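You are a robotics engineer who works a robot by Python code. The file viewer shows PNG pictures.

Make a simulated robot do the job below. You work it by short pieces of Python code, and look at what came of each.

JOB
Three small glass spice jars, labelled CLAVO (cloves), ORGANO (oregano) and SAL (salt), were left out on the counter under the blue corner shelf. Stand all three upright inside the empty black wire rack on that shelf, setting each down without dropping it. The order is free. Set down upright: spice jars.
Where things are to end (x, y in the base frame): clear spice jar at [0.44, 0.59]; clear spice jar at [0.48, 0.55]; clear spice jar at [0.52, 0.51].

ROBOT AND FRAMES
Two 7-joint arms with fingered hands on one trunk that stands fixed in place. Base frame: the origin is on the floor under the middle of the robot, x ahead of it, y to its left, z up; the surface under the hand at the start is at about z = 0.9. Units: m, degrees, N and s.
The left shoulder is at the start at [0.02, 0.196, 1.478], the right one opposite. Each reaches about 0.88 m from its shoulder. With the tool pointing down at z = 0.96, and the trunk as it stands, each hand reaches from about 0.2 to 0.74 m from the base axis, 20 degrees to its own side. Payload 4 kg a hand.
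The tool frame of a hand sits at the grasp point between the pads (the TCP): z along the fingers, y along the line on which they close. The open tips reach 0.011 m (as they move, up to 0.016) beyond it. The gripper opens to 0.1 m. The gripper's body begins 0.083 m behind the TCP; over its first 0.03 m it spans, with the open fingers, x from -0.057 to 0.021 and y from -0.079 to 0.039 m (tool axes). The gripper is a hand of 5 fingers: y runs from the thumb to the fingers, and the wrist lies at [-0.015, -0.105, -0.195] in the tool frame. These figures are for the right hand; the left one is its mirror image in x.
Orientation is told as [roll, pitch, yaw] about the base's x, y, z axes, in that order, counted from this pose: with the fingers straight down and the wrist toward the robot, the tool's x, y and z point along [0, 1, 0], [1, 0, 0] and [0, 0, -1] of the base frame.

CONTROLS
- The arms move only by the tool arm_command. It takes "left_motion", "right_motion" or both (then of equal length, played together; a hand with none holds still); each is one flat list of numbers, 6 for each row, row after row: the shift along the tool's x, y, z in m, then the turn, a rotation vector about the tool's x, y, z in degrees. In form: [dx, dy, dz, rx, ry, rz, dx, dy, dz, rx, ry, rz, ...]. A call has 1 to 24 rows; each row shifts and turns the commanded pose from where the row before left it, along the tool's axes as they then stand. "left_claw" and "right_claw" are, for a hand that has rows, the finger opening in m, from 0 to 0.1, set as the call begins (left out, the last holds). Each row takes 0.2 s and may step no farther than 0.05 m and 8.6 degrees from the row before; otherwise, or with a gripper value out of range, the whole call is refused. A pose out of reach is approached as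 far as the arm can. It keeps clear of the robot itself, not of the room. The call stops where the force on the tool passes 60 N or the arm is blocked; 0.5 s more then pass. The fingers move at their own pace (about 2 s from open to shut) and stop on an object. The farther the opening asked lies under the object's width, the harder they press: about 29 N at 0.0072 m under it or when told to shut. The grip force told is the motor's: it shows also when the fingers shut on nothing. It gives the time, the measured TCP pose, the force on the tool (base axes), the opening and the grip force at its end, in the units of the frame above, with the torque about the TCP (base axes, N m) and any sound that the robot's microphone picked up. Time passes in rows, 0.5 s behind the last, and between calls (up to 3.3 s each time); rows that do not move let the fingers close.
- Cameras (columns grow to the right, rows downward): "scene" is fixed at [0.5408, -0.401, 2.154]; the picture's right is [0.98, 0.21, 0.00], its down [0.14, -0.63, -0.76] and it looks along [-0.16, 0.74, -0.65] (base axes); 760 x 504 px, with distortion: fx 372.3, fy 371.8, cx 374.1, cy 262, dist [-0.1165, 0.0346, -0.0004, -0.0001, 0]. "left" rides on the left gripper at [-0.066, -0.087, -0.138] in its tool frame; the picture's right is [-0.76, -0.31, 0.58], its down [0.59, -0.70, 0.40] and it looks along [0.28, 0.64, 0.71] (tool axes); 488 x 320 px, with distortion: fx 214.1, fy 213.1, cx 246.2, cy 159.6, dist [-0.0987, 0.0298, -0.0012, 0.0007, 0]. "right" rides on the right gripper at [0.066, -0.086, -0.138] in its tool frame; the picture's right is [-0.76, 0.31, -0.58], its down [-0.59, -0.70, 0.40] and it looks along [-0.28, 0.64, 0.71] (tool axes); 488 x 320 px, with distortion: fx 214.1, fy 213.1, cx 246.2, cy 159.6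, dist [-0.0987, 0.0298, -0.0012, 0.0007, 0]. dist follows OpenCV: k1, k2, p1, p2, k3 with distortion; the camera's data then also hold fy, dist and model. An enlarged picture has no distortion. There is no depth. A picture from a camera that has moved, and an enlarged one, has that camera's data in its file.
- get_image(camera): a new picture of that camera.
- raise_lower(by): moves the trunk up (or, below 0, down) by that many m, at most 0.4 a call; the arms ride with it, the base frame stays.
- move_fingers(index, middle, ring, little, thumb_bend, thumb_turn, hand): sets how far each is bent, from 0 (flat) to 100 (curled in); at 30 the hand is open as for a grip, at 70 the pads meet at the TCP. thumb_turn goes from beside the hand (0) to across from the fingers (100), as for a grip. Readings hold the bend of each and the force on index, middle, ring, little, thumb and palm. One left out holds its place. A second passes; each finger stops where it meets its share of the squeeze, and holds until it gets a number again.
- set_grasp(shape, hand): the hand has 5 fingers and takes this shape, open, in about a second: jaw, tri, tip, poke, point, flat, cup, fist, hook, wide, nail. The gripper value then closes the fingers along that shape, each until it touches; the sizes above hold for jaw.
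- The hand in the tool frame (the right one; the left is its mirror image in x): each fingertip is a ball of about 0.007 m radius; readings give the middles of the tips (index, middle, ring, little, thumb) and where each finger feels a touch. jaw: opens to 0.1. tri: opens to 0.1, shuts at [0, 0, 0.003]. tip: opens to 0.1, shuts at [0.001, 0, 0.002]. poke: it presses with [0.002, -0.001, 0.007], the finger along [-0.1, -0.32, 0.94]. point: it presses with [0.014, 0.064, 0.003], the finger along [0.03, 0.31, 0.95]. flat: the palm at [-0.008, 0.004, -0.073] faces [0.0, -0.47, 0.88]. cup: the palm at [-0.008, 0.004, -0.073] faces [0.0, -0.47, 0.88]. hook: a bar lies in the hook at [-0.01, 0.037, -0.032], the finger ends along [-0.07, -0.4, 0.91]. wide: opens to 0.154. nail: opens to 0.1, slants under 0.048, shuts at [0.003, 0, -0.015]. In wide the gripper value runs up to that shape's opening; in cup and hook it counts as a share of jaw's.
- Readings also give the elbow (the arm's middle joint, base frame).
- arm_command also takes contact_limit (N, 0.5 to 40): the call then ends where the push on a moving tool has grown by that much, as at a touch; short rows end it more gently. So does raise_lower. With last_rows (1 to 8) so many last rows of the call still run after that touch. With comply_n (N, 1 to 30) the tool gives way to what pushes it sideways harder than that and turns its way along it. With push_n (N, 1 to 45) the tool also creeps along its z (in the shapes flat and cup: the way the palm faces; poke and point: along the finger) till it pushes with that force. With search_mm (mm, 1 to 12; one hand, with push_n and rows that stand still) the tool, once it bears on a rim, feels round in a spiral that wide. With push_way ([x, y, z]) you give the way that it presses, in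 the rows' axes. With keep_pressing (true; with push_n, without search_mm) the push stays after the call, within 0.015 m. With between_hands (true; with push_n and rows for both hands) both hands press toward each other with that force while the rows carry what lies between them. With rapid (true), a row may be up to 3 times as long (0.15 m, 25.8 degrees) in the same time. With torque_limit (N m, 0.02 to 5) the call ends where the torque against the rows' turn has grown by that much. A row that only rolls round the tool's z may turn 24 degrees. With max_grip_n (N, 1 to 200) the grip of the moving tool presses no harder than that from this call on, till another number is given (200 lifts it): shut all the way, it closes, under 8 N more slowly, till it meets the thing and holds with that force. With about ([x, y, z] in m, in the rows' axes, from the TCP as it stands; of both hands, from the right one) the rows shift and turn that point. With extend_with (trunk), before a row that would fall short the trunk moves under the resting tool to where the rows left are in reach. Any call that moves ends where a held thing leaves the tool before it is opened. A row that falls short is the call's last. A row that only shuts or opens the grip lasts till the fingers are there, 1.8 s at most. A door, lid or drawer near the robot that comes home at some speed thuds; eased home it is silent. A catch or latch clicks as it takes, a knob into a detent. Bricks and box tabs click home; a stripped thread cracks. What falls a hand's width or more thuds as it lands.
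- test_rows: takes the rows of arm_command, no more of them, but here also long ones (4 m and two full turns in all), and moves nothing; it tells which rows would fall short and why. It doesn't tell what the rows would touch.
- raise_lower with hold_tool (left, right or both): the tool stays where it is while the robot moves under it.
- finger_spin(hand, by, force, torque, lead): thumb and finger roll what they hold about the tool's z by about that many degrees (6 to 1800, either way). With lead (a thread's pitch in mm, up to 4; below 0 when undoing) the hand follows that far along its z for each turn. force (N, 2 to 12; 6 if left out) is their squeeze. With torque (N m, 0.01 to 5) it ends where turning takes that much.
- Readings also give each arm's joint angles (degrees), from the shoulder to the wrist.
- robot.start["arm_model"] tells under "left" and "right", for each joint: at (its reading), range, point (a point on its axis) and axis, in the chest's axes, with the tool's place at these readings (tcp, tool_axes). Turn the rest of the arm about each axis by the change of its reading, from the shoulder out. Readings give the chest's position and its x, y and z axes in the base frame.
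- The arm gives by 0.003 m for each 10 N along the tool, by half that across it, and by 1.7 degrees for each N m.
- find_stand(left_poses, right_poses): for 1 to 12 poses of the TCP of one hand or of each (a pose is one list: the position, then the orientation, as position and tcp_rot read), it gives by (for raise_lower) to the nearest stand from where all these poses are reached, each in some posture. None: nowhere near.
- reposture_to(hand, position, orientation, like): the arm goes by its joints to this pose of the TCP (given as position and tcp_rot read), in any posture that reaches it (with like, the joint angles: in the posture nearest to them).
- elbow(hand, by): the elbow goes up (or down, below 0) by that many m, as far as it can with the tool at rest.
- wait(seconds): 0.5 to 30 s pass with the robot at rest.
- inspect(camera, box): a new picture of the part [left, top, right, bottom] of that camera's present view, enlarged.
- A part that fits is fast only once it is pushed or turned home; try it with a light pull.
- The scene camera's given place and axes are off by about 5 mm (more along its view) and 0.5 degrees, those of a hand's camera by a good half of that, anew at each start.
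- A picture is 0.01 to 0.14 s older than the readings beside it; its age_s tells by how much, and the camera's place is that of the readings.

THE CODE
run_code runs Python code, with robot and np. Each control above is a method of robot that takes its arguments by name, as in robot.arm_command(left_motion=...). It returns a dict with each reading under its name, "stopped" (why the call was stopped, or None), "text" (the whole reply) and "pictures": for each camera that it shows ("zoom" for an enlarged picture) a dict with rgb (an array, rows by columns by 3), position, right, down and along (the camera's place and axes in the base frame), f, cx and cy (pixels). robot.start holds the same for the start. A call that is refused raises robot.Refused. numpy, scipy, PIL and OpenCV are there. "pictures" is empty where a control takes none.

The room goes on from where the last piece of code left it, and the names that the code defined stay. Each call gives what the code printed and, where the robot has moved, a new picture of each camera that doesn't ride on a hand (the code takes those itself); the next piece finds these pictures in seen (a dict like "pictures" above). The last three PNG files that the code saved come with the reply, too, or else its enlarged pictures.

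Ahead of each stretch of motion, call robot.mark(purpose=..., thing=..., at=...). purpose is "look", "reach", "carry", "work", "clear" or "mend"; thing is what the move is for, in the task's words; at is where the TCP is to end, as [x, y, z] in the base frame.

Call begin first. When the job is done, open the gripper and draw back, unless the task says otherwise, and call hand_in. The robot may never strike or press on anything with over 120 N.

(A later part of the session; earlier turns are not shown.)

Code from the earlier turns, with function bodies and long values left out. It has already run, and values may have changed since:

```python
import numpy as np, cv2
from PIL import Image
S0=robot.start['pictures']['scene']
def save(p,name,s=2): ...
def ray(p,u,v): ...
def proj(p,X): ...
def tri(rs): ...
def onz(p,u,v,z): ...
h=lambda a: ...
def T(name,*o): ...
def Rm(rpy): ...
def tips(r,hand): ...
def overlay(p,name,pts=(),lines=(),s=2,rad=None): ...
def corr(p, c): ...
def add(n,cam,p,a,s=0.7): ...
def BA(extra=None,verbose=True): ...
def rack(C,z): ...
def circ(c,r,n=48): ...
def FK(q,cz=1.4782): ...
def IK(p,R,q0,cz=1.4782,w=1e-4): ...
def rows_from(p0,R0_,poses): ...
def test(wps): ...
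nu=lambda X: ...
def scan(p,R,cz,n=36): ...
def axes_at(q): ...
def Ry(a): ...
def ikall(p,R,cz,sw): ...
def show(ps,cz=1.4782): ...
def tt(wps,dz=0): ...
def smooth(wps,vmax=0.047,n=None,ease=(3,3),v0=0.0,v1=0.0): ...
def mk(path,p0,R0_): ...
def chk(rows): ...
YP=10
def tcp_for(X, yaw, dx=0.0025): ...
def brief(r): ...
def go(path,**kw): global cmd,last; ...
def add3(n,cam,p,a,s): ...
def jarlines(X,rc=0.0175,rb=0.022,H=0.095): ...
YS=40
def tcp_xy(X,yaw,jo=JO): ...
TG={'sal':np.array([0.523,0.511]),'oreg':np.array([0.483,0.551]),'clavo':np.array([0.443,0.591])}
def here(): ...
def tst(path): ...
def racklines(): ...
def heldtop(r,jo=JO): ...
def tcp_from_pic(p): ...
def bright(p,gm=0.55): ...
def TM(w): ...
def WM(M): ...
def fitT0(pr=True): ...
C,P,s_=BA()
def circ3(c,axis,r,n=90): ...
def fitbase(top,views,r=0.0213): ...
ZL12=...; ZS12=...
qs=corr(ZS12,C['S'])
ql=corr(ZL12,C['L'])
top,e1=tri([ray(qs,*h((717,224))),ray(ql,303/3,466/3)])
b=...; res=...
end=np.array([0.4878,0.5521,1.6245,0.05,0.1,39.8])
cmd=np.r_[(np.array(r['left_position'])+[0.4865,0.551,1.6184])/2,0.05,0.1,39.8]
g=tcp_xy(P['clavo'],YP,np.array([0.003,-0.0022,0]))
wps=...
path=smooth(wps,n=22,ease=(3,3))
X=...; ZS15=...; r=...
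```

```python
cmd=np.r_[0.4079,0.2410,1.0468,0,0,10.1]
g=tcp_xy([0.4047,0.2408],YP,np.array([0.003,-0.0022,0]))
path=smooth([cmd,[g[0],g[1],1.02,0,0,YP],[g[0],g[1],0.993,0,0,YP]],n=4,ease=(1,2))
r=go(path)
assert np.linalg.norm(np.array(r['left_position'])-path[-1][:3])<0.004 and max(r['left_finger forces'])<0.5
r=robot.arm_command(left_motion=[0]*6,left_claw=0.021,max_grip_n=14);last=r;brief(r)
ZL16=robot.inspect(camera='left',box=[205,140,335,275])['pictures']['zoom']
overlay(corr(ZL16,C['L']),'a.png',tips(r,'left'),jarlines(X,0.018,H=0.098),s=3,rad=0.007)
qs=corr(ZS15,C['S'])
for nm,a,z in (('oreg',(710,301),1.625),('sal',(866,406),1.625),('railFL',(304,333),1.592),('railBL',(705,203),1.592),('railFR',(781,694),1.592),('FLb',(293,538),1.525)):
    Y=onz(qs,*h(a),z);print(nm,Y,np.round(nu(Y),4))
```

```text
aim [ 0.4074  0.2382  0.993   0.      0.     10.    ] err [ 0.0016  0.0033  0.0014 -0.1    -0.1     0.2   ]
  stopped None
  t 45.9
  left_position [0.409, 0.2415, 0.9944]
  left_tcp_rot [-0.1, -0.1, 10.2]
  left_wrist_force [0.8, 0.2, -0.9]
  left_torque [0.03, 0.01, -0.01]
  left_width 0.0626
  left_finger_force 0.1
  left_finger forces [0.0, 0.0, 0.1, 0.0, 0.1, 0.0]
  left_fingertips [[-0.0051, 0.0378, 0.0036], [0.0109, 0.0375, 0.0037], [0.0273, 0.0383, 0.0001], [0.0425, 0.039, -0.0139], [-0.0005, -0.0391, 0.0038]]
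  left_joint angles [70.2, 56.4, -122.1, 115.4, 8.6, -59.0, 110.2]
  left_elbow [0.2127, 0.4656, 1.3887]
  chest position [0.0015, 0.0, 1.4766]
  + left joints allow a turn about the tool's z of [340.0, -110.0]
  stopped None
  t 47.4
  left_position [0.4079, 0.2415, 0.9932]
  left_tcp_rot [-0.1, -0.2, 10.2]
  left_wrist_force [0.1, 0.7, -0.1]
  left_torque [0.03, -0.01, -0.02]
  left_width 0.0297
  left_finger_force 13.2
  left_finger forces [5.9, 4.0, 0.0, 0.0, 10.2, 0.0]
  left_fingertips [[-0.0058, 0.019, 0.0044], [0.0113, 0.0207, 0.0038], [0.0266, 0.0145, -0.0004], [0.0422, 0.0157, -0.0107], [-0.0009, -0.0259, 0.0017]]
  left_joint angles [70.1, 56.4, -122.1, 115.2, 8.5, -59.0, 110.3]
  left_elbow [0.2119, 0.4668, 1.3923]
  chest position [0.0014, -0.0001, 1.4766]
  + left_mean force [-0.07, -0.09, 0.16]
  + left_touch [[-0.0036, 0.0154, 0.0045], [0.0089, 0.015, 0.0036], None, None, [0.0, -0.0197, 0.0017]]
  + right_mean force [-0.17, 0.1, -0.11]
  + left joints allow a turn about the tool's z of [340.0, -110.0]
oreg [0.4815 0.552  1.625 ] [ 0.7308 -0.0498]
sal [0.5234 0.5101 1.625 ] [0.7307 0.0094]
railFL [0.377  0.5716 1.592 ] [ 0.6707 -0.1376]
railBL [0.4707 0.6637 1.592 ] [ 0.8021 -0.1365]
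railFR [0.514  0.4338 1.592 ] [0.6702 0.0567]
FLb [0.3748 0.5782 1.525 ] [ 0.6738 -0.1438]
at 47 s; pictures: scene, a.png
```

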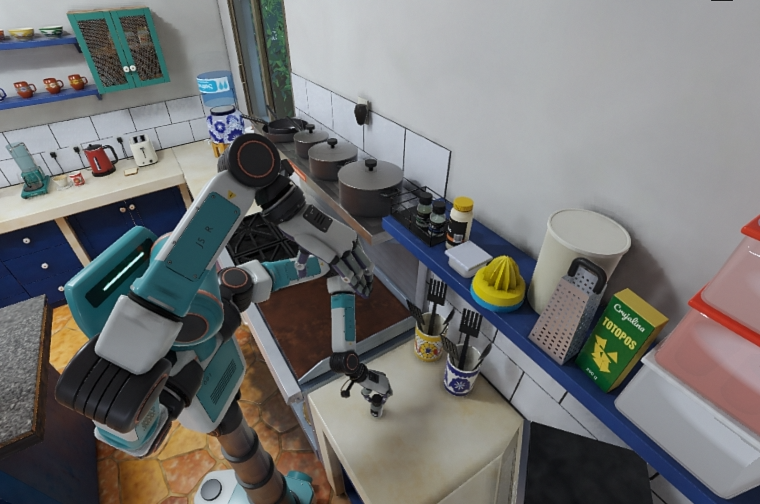

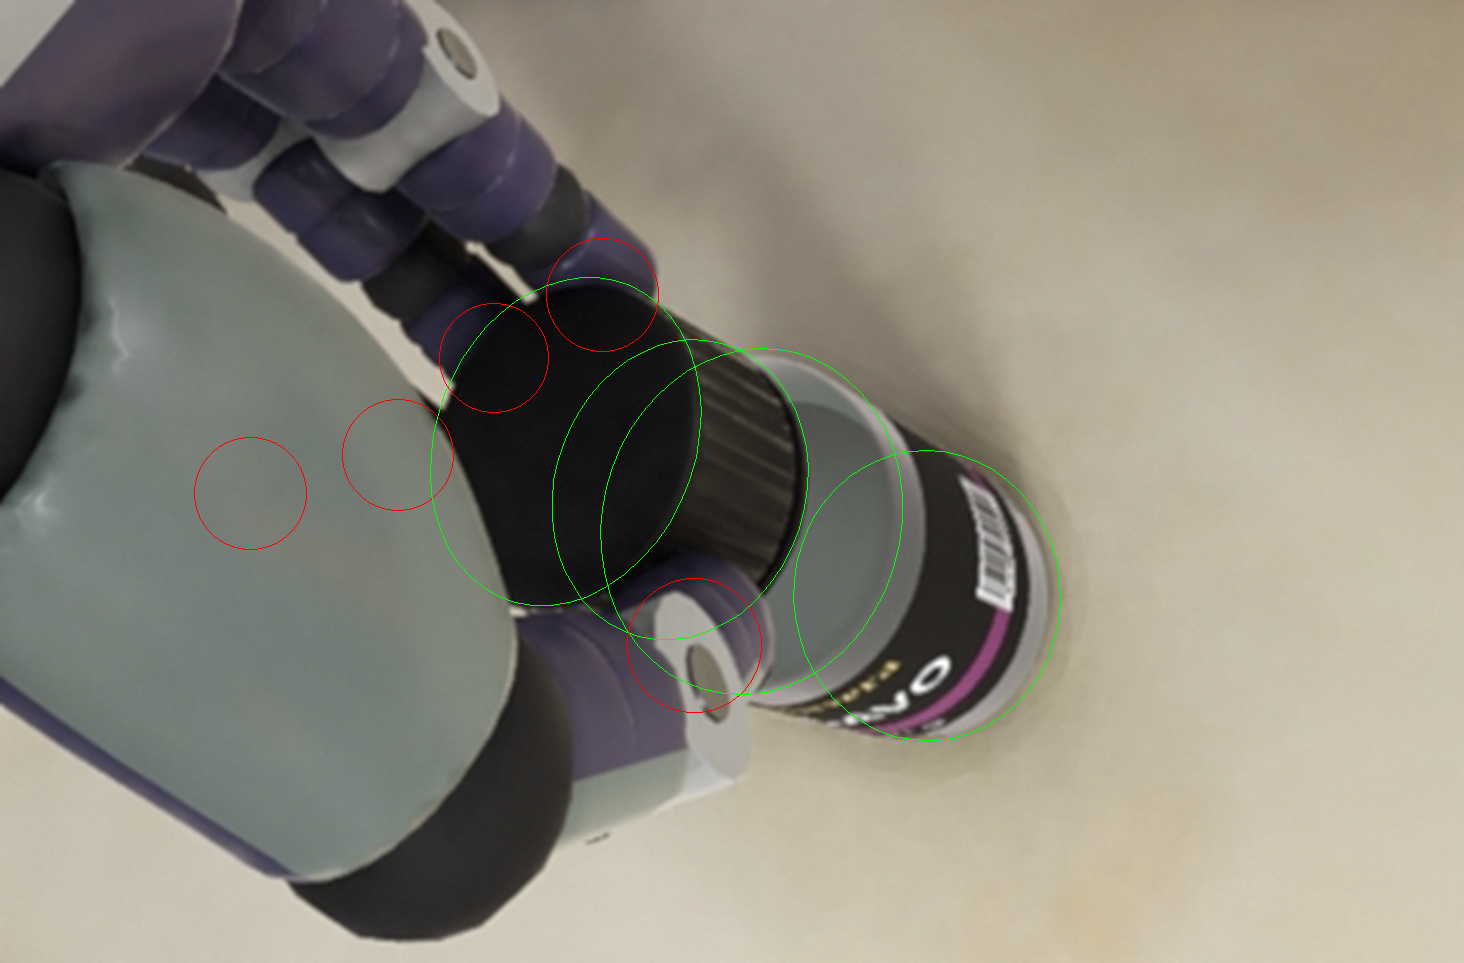

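```python
cmd=np.r_[0.4081,0.2405,0.9932,0,0,10.0]
JO=np.array([0.003,-0.0042,0])
TG['clavo']=np.array([0.4435,0.590])
e=tcp_xy(TG['clavo'],YS,JO)+[-0.001,0.001];print(e)
wps=[cmd,[0.407,0.245,1.07,0,0,10],[0.393,0.31,1.25,0,0,13],[0.358,0.395,1.50,0,0,22],[0.337,0.447,1.645,0,0,30],[0.368,0.518,1.704,0,0,36],[0.413,0.563,1.704,0,0,39],[e[0],e[1],1.69,0,0,YS]]
path=smooth(wps,n=24,ease=(2,3))
for w in path[-10:]: print(w.round(3),np.round(nu(w),3))
if tst(path):
    robot.mark(purpose='carry',thing='CLAVO spice jar',at=[float(e[0]+0.001),float(e[1]-0.001),1.618])
    r=go(path)
    ZL17=robot.inspect(camera='left',box=[215,150,400,290])['pictures']['zoom']
    ZS17=robot.inspect(camera='scene',box=[370,145,475,245])['pictures']['zoom']
    print(tcp_from_pic(ZL17))
    overlay(bright(corr(ZL17,C['L'])),'a.png',lines=jarlines(heldtop(r,JO),0.018,H=0.098),s=3)
    overlay(bright(corr(ZS17,C['S'])),'b.png',lines=jarlines(heldtop(r,JO),0.018,H=0.098))
```

```text
[0.4476 0.5914]
[ 0.35   0.41   1.55   0.     0.    24.329] [ 0.537 -0.043]
[ 0.343  0.422  1.589  0.     0.    26.414] [ 0.541 -0.056]
[ 0.338  0.438  1.628  0.     0.    28.787] [ 0.548 -0.071]
[ 0.34   0.461  1.663  0.     0.    31.397] [ 0.566 -0.086]
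[ 0.352  0.489  1.691  0.     0.    33.812] [ 0.594 -0.097]
[ 0.371  0.523  1.704  0.     0.    36.367] [ 0.632 -0.107]
[ 0.401  0.553  1.704  0.     0.    38.449] [ 0.674 -0.107]
[ 0.425  0.573  1.702  0.     0.    39.435] [ 0.706 -0.105]
[ 0.44   0.586  1.694  0.     0.    39.865] [ 0.725 -0.103]
[ 0.448  0.591  1.69   0.     0.    40.   ] [ 0.735 -0.102]
(24, np.float64(0.0421), np.float64(2.6)) every row is in reach
aim [ 0.4476  0.5914  1.69    0.      0.     40.    ] err [-0.0021 -0.0029  0.002   0.1    -0.1    -0.4   ]
  stopped None
  t 53.0
  left_position [0.4455, 0.5885, 1.692]
  left_tcp_rot [0.1, -0.1, 39.6]
  left_wrist_force [0.0, -0.6, -1.4]
  left_torque [-0.02, 0.01, 0.01]
  left_width 0.0258
  left_finger_force 13.8
  left_finger forces [7.3, 4.6, 0.0, 0.0, 11.1, 0.0]
  left_fingertips [[-0.006, 0.0175, 0.0043], [0.0109, 0.0182, 0.0036], [0.0264, 0.0116, 0.0005], [0.0419, 0.0129, -0.0109], [-0.0013, -0.0259, 0.0033]]
  left_joint angles [150.6, 54.9, -111.5, 49.0, 77.6, -100.0, 20.9]
  left_elbow [0.1369, 0.4591, 1.6672]
  chest position [0.0011, -0.0003, 1.4795]
  + left_touch [[-0.0045, 0.0139, 0.0042], [0.0094, 0.014, 0.0042], None, None, [0.0003, -0.021, 0.003]]
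  + left joints allow a turn about the tool's z of [40.0, -60.0]
(array([0.4472, 0.5877, 1.692 ]), array([ 0.0123,  0.1407, 39.6441]))
at 53 s; pictures: scene, a.png, b.png
```

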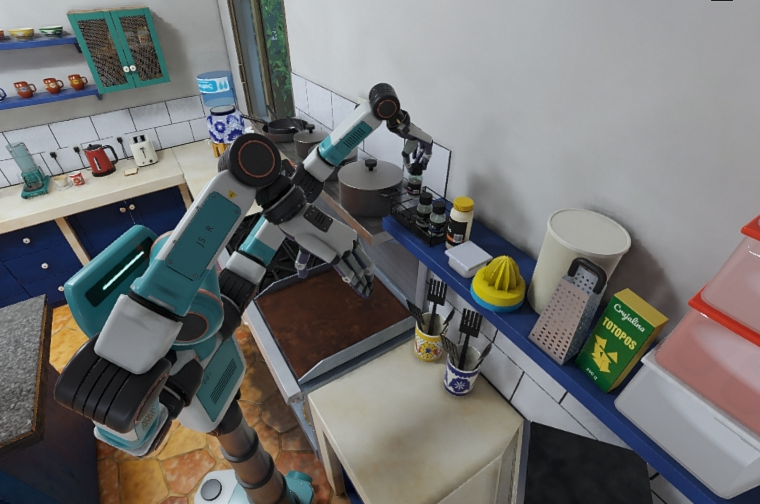

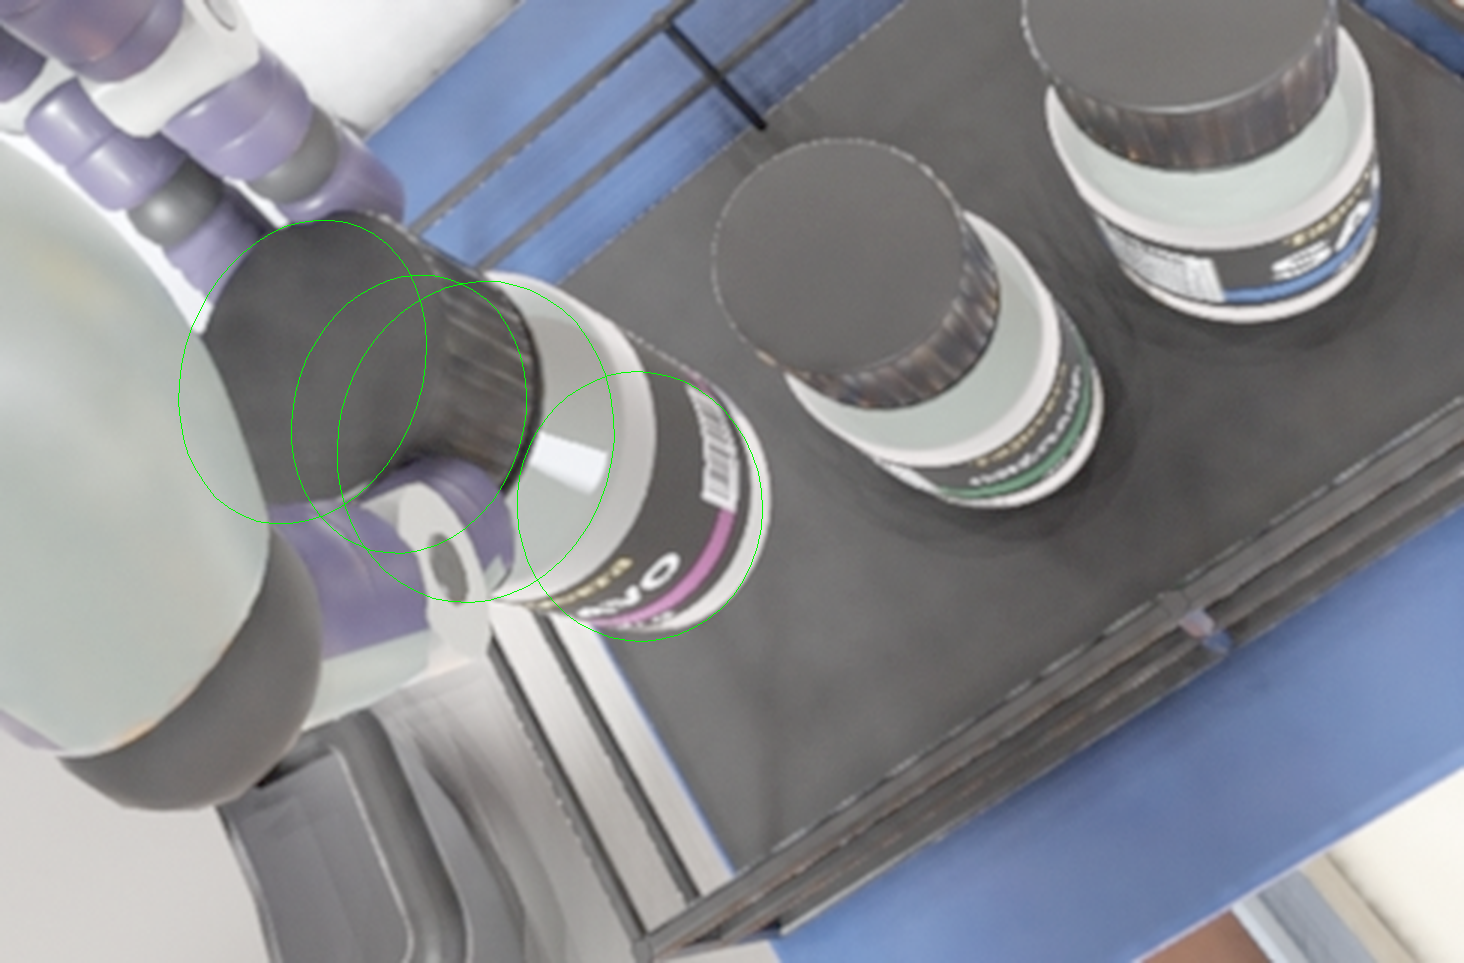

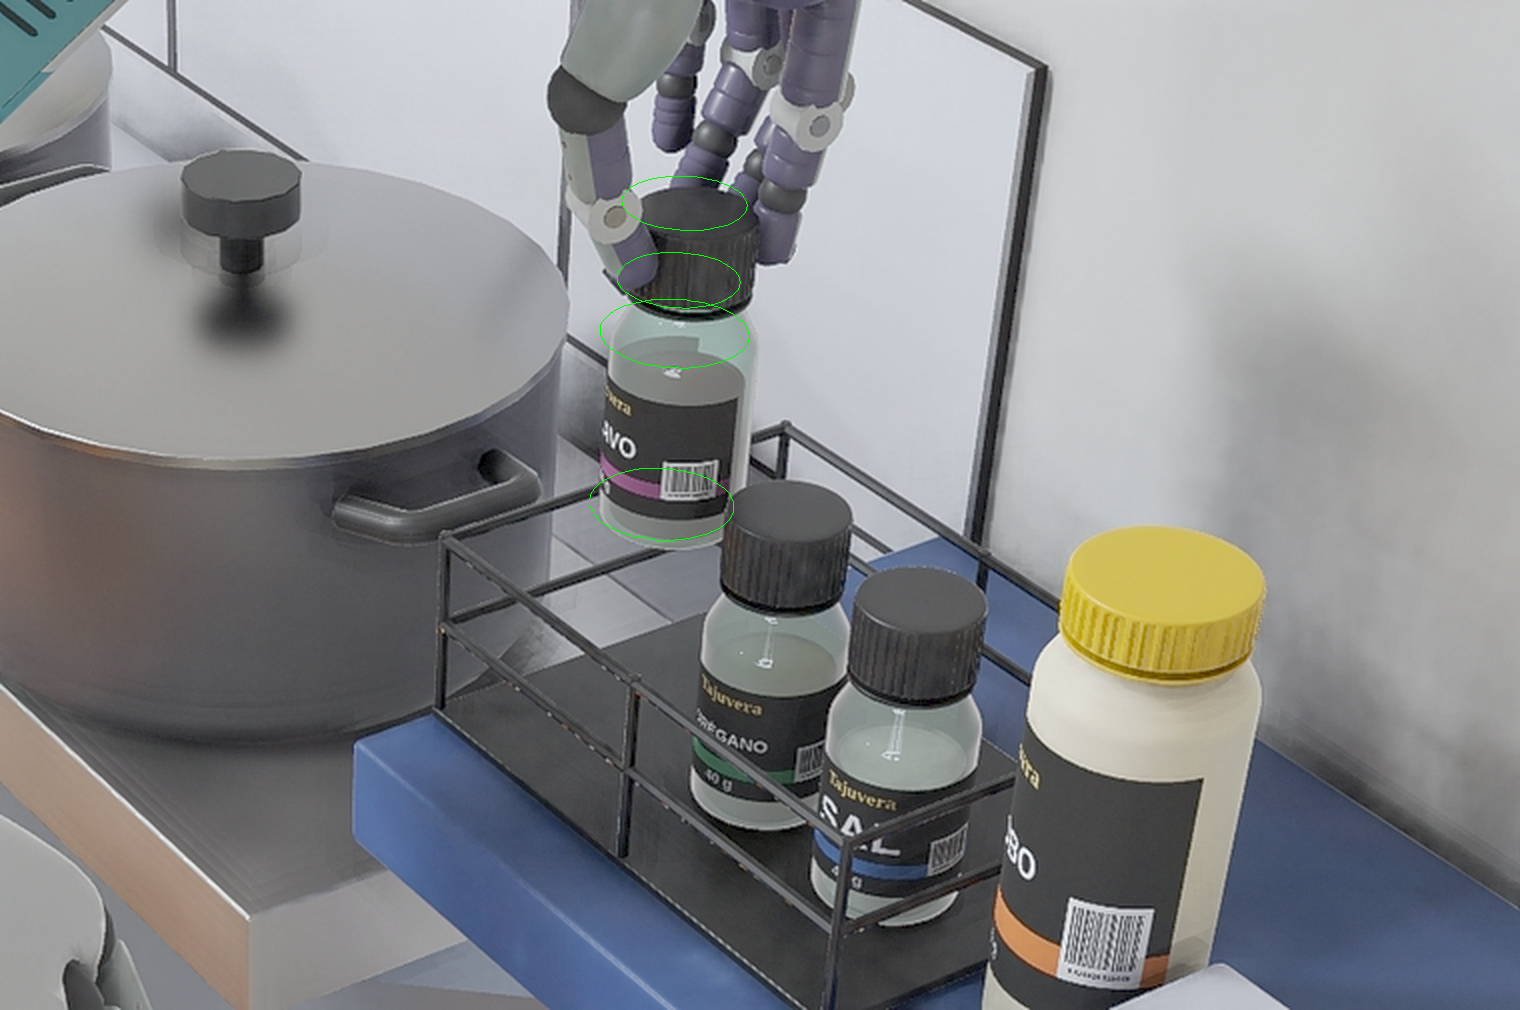

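```python
qs=corr(ZS17,C['S']);ql=corr(ZL17,C['L'])
for nm,a,b_ in (('oreg',(790,511),(840,256)),('railFL',(445,537),(645,947))):
    Y,e1=tri([ray(qs,*h(a)),ray(ql,b_[0]/3,b_[1]/3)]);print(nm,Y,np.round(nu(Y),4),e1)
top,e1=tri([ray(qs,*h((695,213))),ray(ql,320/3,360/3)]);print('top',top,np.round(nu(top),4),e1)
b,res=fitbase(top,[(qs,2,[(601,515),(625,539),(670,549),(710,544)]),(ql,3,[(771,495),(760,555),(715,612),(660,634),(755,430)])])
print(b,np.round(nu(b),4),res,top-b,np.degrees(np.arctan2((top-b)[:2],(top-b)[2])))
```

```text
oreg [0.4807 0.5522 1.624 ] [ 0.7304 -0.0505] [0.0009, 0.0009]
railFL [0.3746 0.5808 1.5864] [ 0.6756 -0.1458] [0.0003, 0.0003]
top [0.4427 0.5872 1.6972] [ 0.7283 -0.1022] [0.001, 0.001]
[0.4419 0.5868 1.5997] [ 0.7274 -0.1025] [4.4 0.6 0.8 1.6 0.9 1.6 0.5 3.6 2.6] [0.0009 0.0005 0.0975] [0.5036 0.2685]
at 53 s; pictures: none, as the robot has not moved
```

```python
cmd=np.r_[0.4465,0.5880,1.692,0.05,0.05,39.8]
end=np.array([0.4468,0.5915,1.625,0.05,0.05,39.8])
path=list(smooth([cmd,[0.4467,0.5908,1.67,0.05,0.05,39.8],end],n=4,ease=(1,1)))+[end-[0,0,0.0016*(i+1),0,0,0] for i in range(10)]
if tst(path):
    r=go(path,contact_limit=2.5)
    ZS18=robot.inspect(camera='scene',box=[380,165,470,250])['pictures']['zoom']
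    overlay(bright(corr(ZS18,C['S'])),'a.png',lines=jarlines(np.array([0.4425,0.5903,1.625]),0.018,H=0.098))
    ZL18=robot.inspect(camera='left',box=[215,150,400,290])['pictures']['zoom'];save(bright(ZL18),'b.png',3)
```

```text
(14, np.float64(0.0224), np.float64(0.0)) every row is in reach
aim [ 0.4468  0.5915  1.609   0.05    0.05   39.8   ] err [ 0.0002  0.0019  0.0103 -0.05   -0.05   -0.2   ]
  stopped stopped in row 10 (left hand): the force on the tool changed by as much as was asked; the commanded pose now lies on the row's line, as far along as the tool got
  t 57.4
  left_position [0.447, 0.5934, 1.6193]
  left_tcp_rot [0.0, 0.0, 39.6]
  left_wrist_force [0.2, -0.4, -1.0]
  left_torque [0.01, -0.01, 0.05]
  left_width 0.0257
  left_finger_force 14.0
  left_finger forces [7.4, 5.6, 0.0, 0.0, 11.7, 0.1]
  left_fingertips [[-0.0065, 0.0166, 0.0034], [0.0109, 0.0182, 0.0036], [0.0264, 0.0116, 0.0005], [0.0419, 0.0129, -0.0109], [-0.0016, -0.0278, 0.0026]]
  left_joint angles [150.0, 66.8, -113.2, 67.3, 76.0, -97.3, 29.2]
  left_elbow [0.1101, 0.4974, 1.6117]
  chest position [0.001, -0.0003, 1.4797]
  + left_touch [[-0.0039, 0.0147, 0.0039], [0.0088, 0.0134, 0.0037], None, None, [0.0002, -0.0209, 0.0034]]
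  + left joints allow a turn about the tool's z of [60.0, -80.0]
  + stopped in row 10 (left hand) the force on the tool changed by as much as was asked; the commanded pose now lies on the row's line, as far along as the tool got
at 57 s; pictures: scene, a.png, b.png
```

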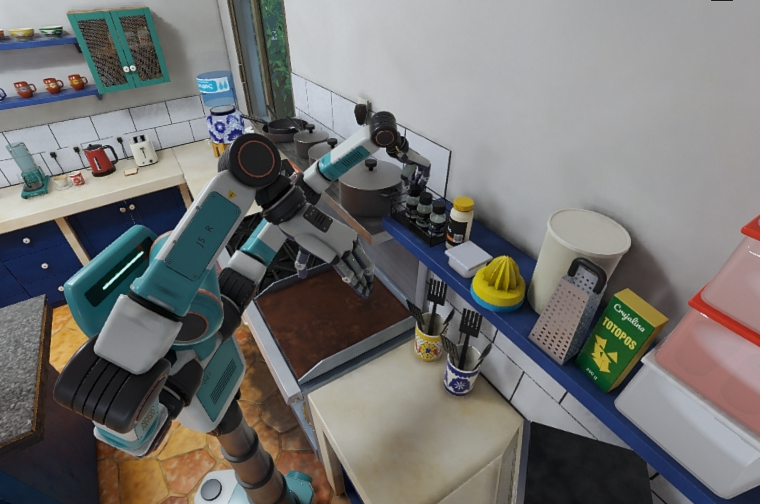

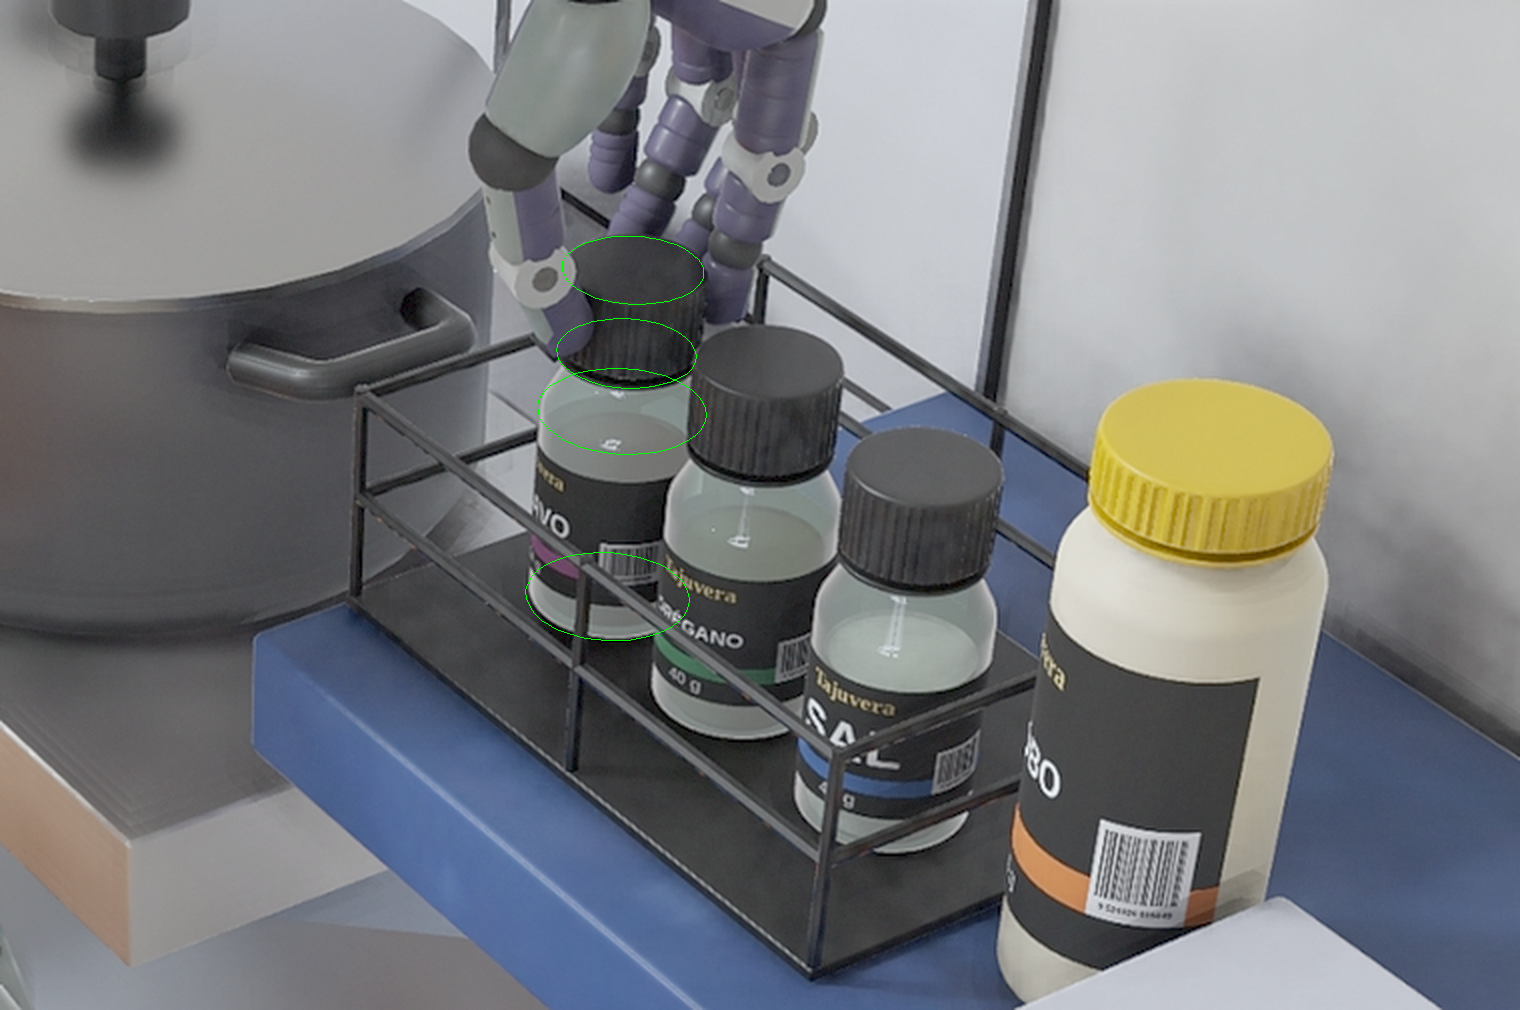

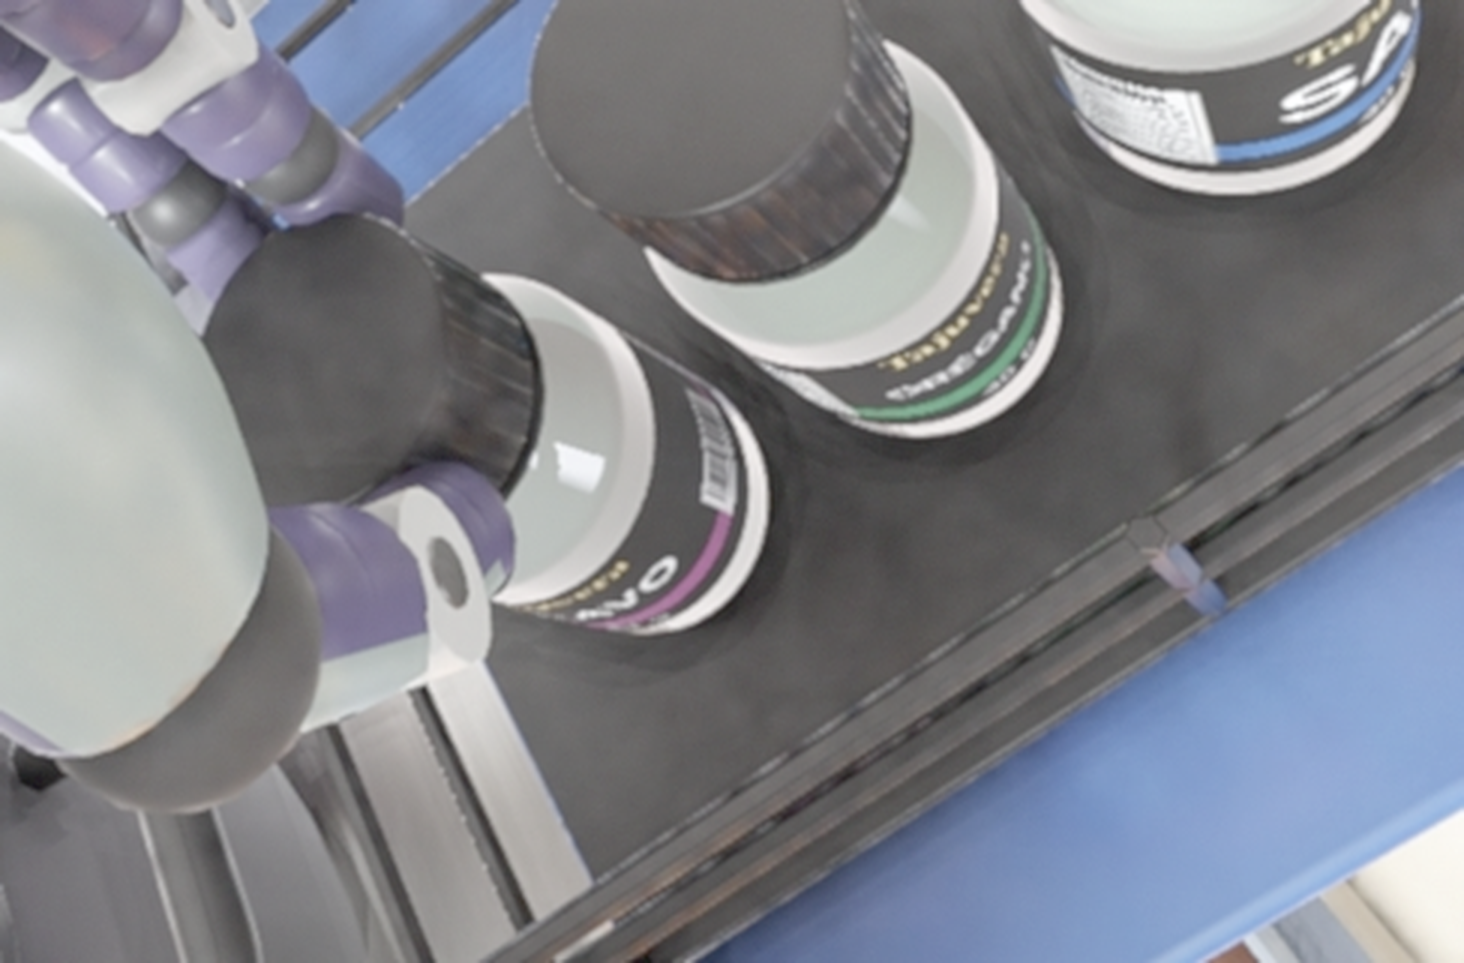

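```python
robot.mark(purpose='clear',thing='CLAVO spice jar',at=[0.32,0.42,1.69])
r=robot.arm_command(left_motion=[0]*6,left_claw=0.062);last=r;brief(r)
assert max(r['left_finger forces'])<0.5 and r['left_width']>0.058
cmd=np.r_[(np.array(r['left_position'])+[0.447,0.5925,1.619])/2,0.05,0.05,39.8]
wps=[cmd,[0.445,0.590,1.657,0,0,40],[0.405,0.54,1.685,0,0,36],[0.32,0.42,1.69,0,0,22]]
path=smooth(wps,n=10,ease=(3,3))
if tst(path):
    r=go(path,left_claw=0.09)
    ZS19=robot.inspect(camera='scene',box=[370,170,500,270])['pictures']['zoom']
    qs=corr(ZS19,C['S'])
    overlay(bright(qs),'a.png',lines=sum([[circ([x,y,1.625],0.018),circ([x,y,1.527],0.022)] for x,y in ((0.44,0.59),(0.48,0.55),(0.52,0.51))],[]))
    L19=robot.get_image(camera='left')['pictures']['left'];save(bright(L19,0.7),'b.png',3)
    S19=robot.get_image(camera='scene')['pictures']['scene']
    d=np.abs(cv2.GaussianBlur(S19['rgb'].astype(float),(0,0),1)-cv2.GaussianBlur(S0['rgb'].astype(float),(0,0),1)).max(2)
    Image.fromarray(np.clip(d*4,0,255).astype(np.uint8)).resize((1520,1008)).save('c.png')
```

```text
stopped None
  t 59.1
  left_position [0.4466, 0.5934, 1.619]
  left_tcp_rot [-0.1, -0.1, 39.6]
  left_wrist_force [0.5, 0.0, 1.0]
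  left_torque [0.0, -0.01, 0.01]
  left_width 0.0634
  left_finger_force 0.1
  left_finger forces [0.1, 0.0, 0.1, 0.1, 0.0, 0.1]
  left_fingertips [[-0.0055, 0.0377, 0.0044], [0.0112, 0.0376, 0.0042], [0.0266, 0.0376, 0.0008], [0.043, 0.0389, -0.0134], [-0.0005, -0.0384, 0.0034]]
  left_joint angles [150.0, 66.9, -113.2, 67.4, 76.0, -97.3, 29.2]
  left_elbow [0.1111, 0.4996, 1.6129]
  chest position [0.0009, -0.0003, 1.4798]
  + left_mean force [0.17, 0.14, -0.27]
  + right_mean force [0.07, 0.08, -0.12]
  + left joints allow a turn about the tool's z of [60.0, -80.0]
(10, np.float64(0.0368), np.float64(3.5)) every row is in reach
aim [ 0.32  0.42  1.69  0.    0.   22.  ] err [ 0.0015  0.     -0.0015 -0.1    -0.3    -0.1   ]
  stopped None
  t 61.6
  left_position [0.3215, 0.42, 1.6885]
  left_tcp_rot [-0.1, -0.3, 21.9]
  left_wrist_force [0.8, -0.5, 0.2]
  left_torque [-0.02, 0.0, 0.03]
  left_width 0.0915
  left_finger_force 0.1
  left_finger forces [0.0, 0.1, 0.0, 0.0, 0.1, 0.0]
  left_fingertips [[-0.0059, 0.0509, 0.0003], [0.0103, 0.0517, 0.0034], [0.028, 0.0528, 0.0005], [0.043, 0.0494, -0.0191], [0.0004, -0.0526, 0.0025]]
  left_joint angles [168.6, 68.2, -108.8, 95.0, 94.9, -115.5, 40.2]
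  left_elbow [0.062, 0.5037, 1.6294]
  chest position [0.002, 0.0008, 1.4787]
  + left joints allow a turn about the tool's z of [90.0, 0.0]
at 62 s; pictures: scene, a.png, b.png, c.png
```

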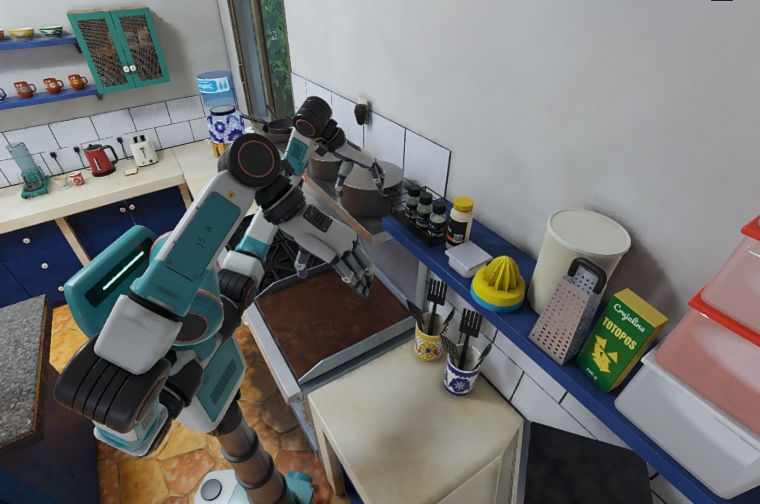

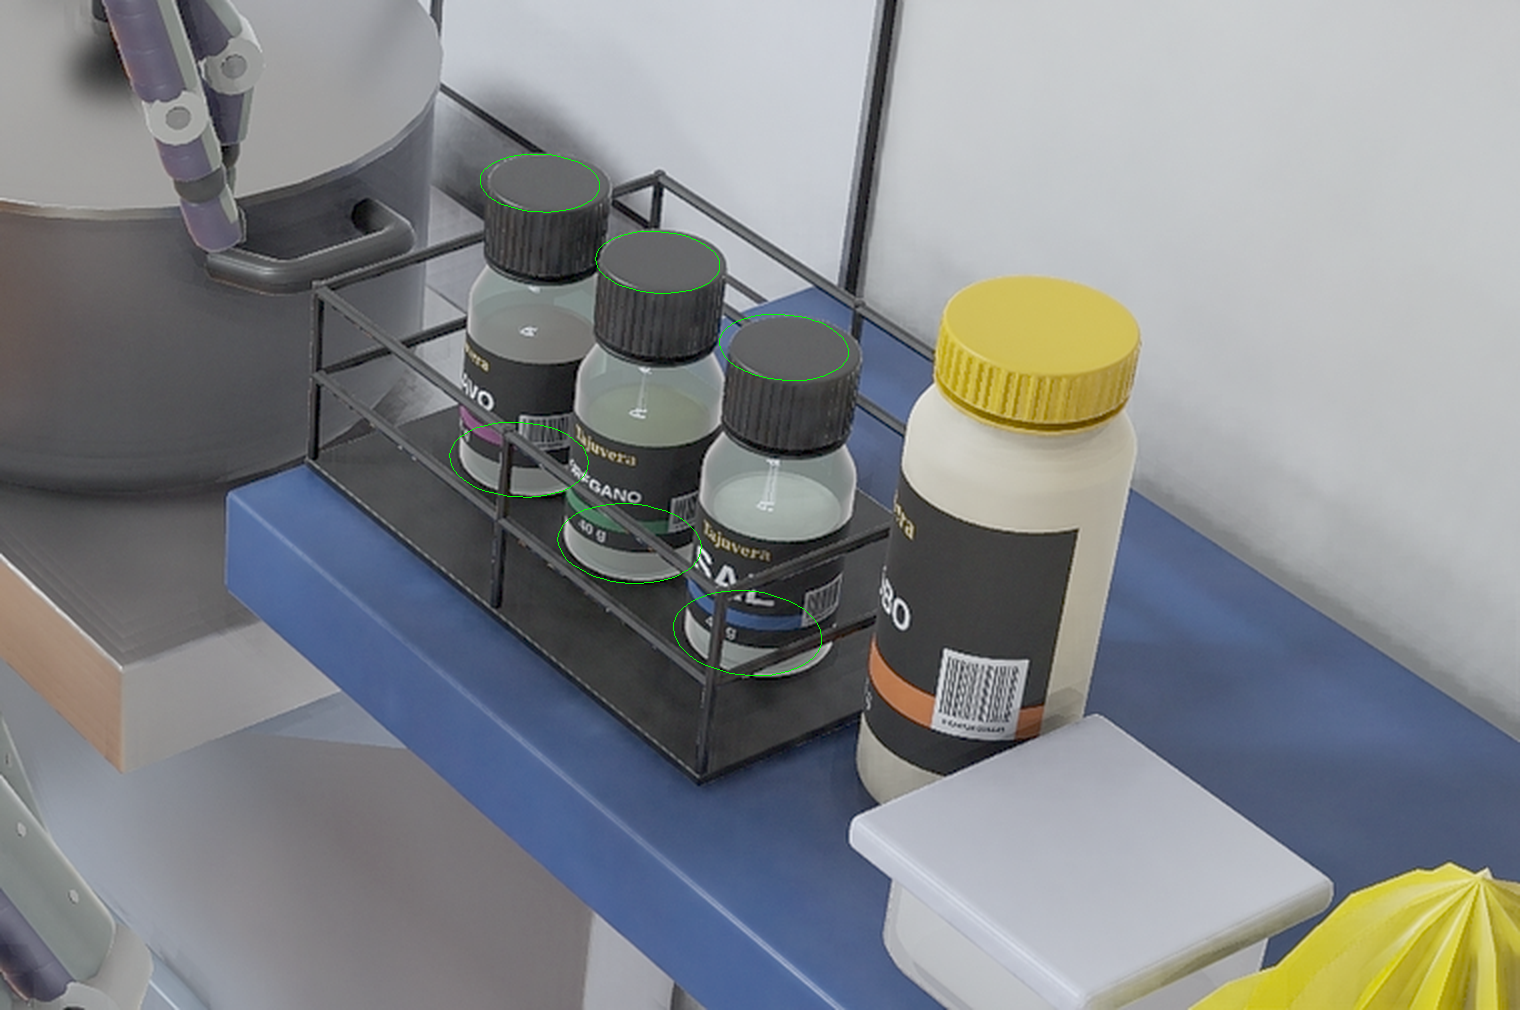

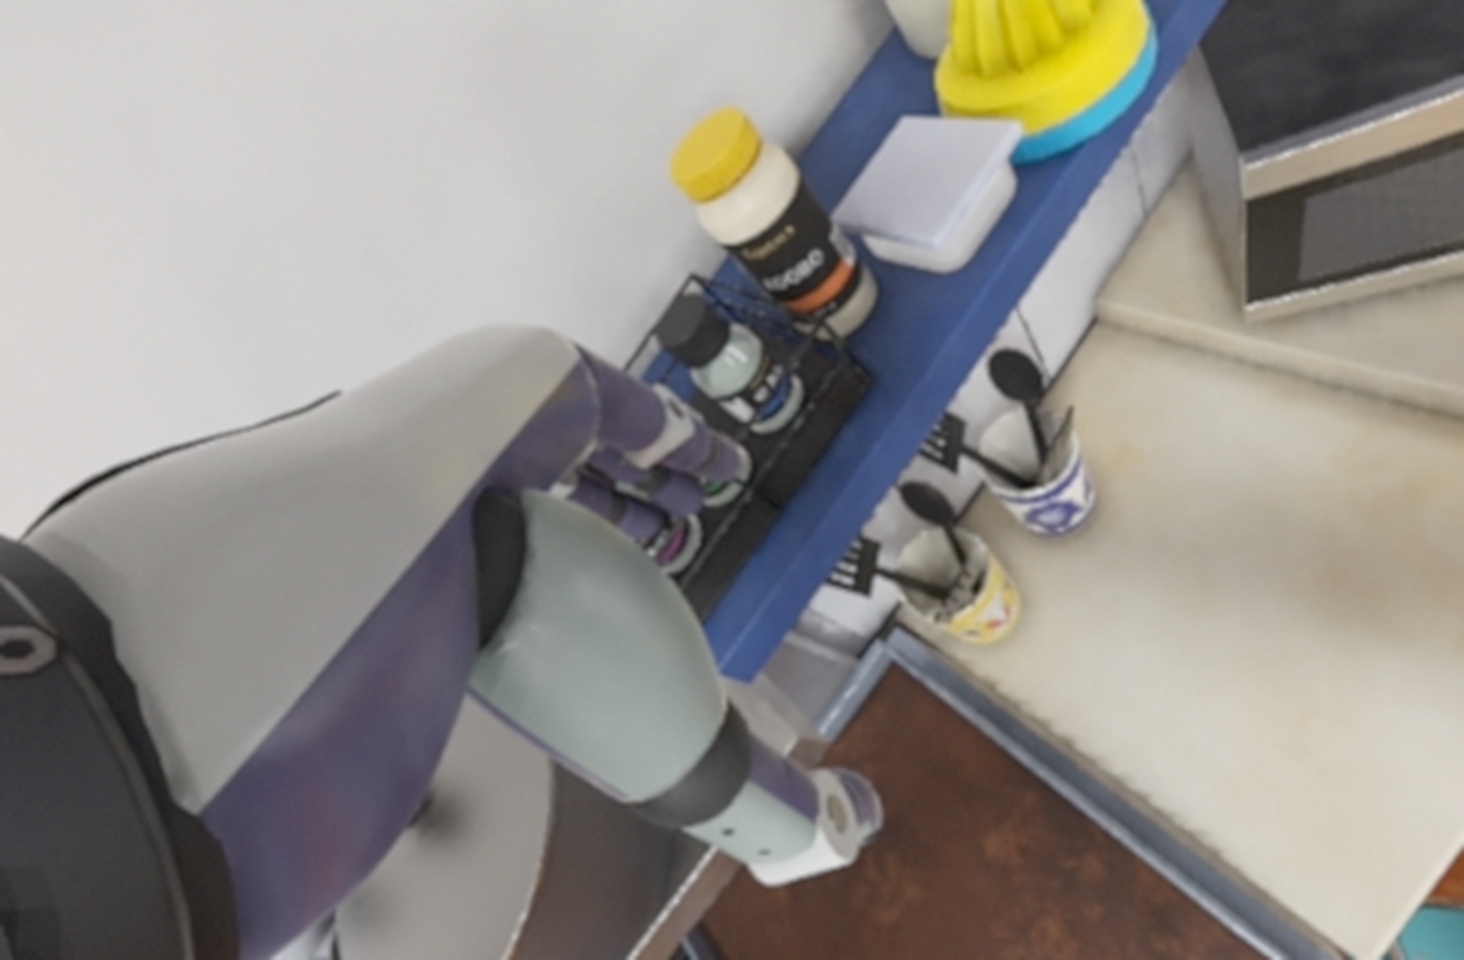

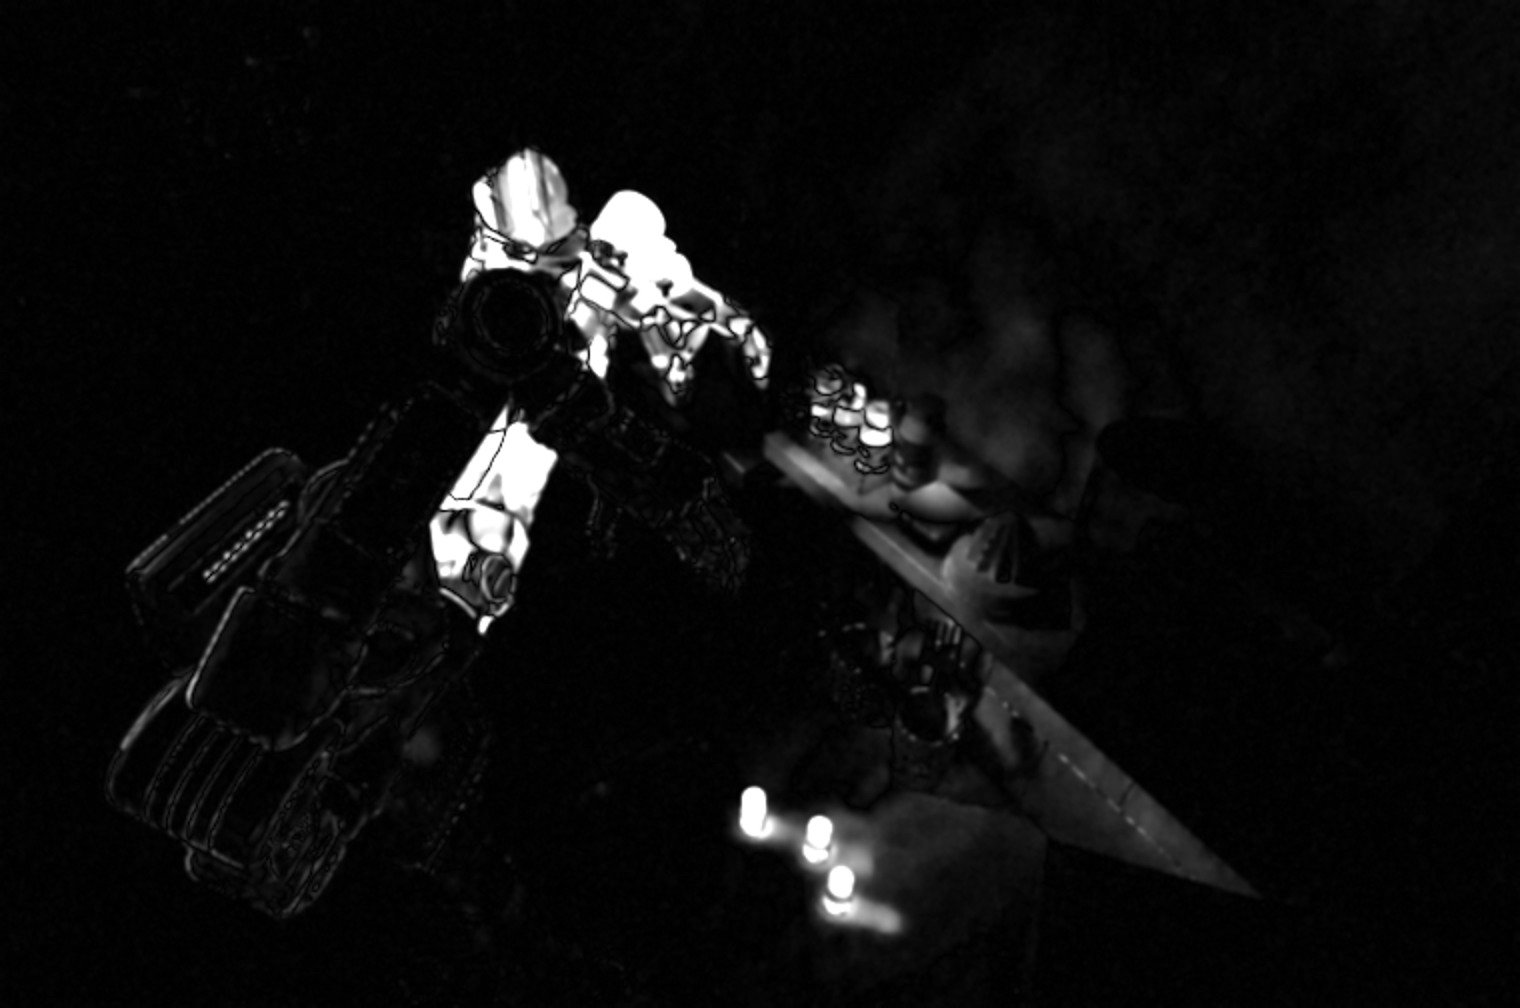

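Request:
hand_in()

```text
Handed in.
```

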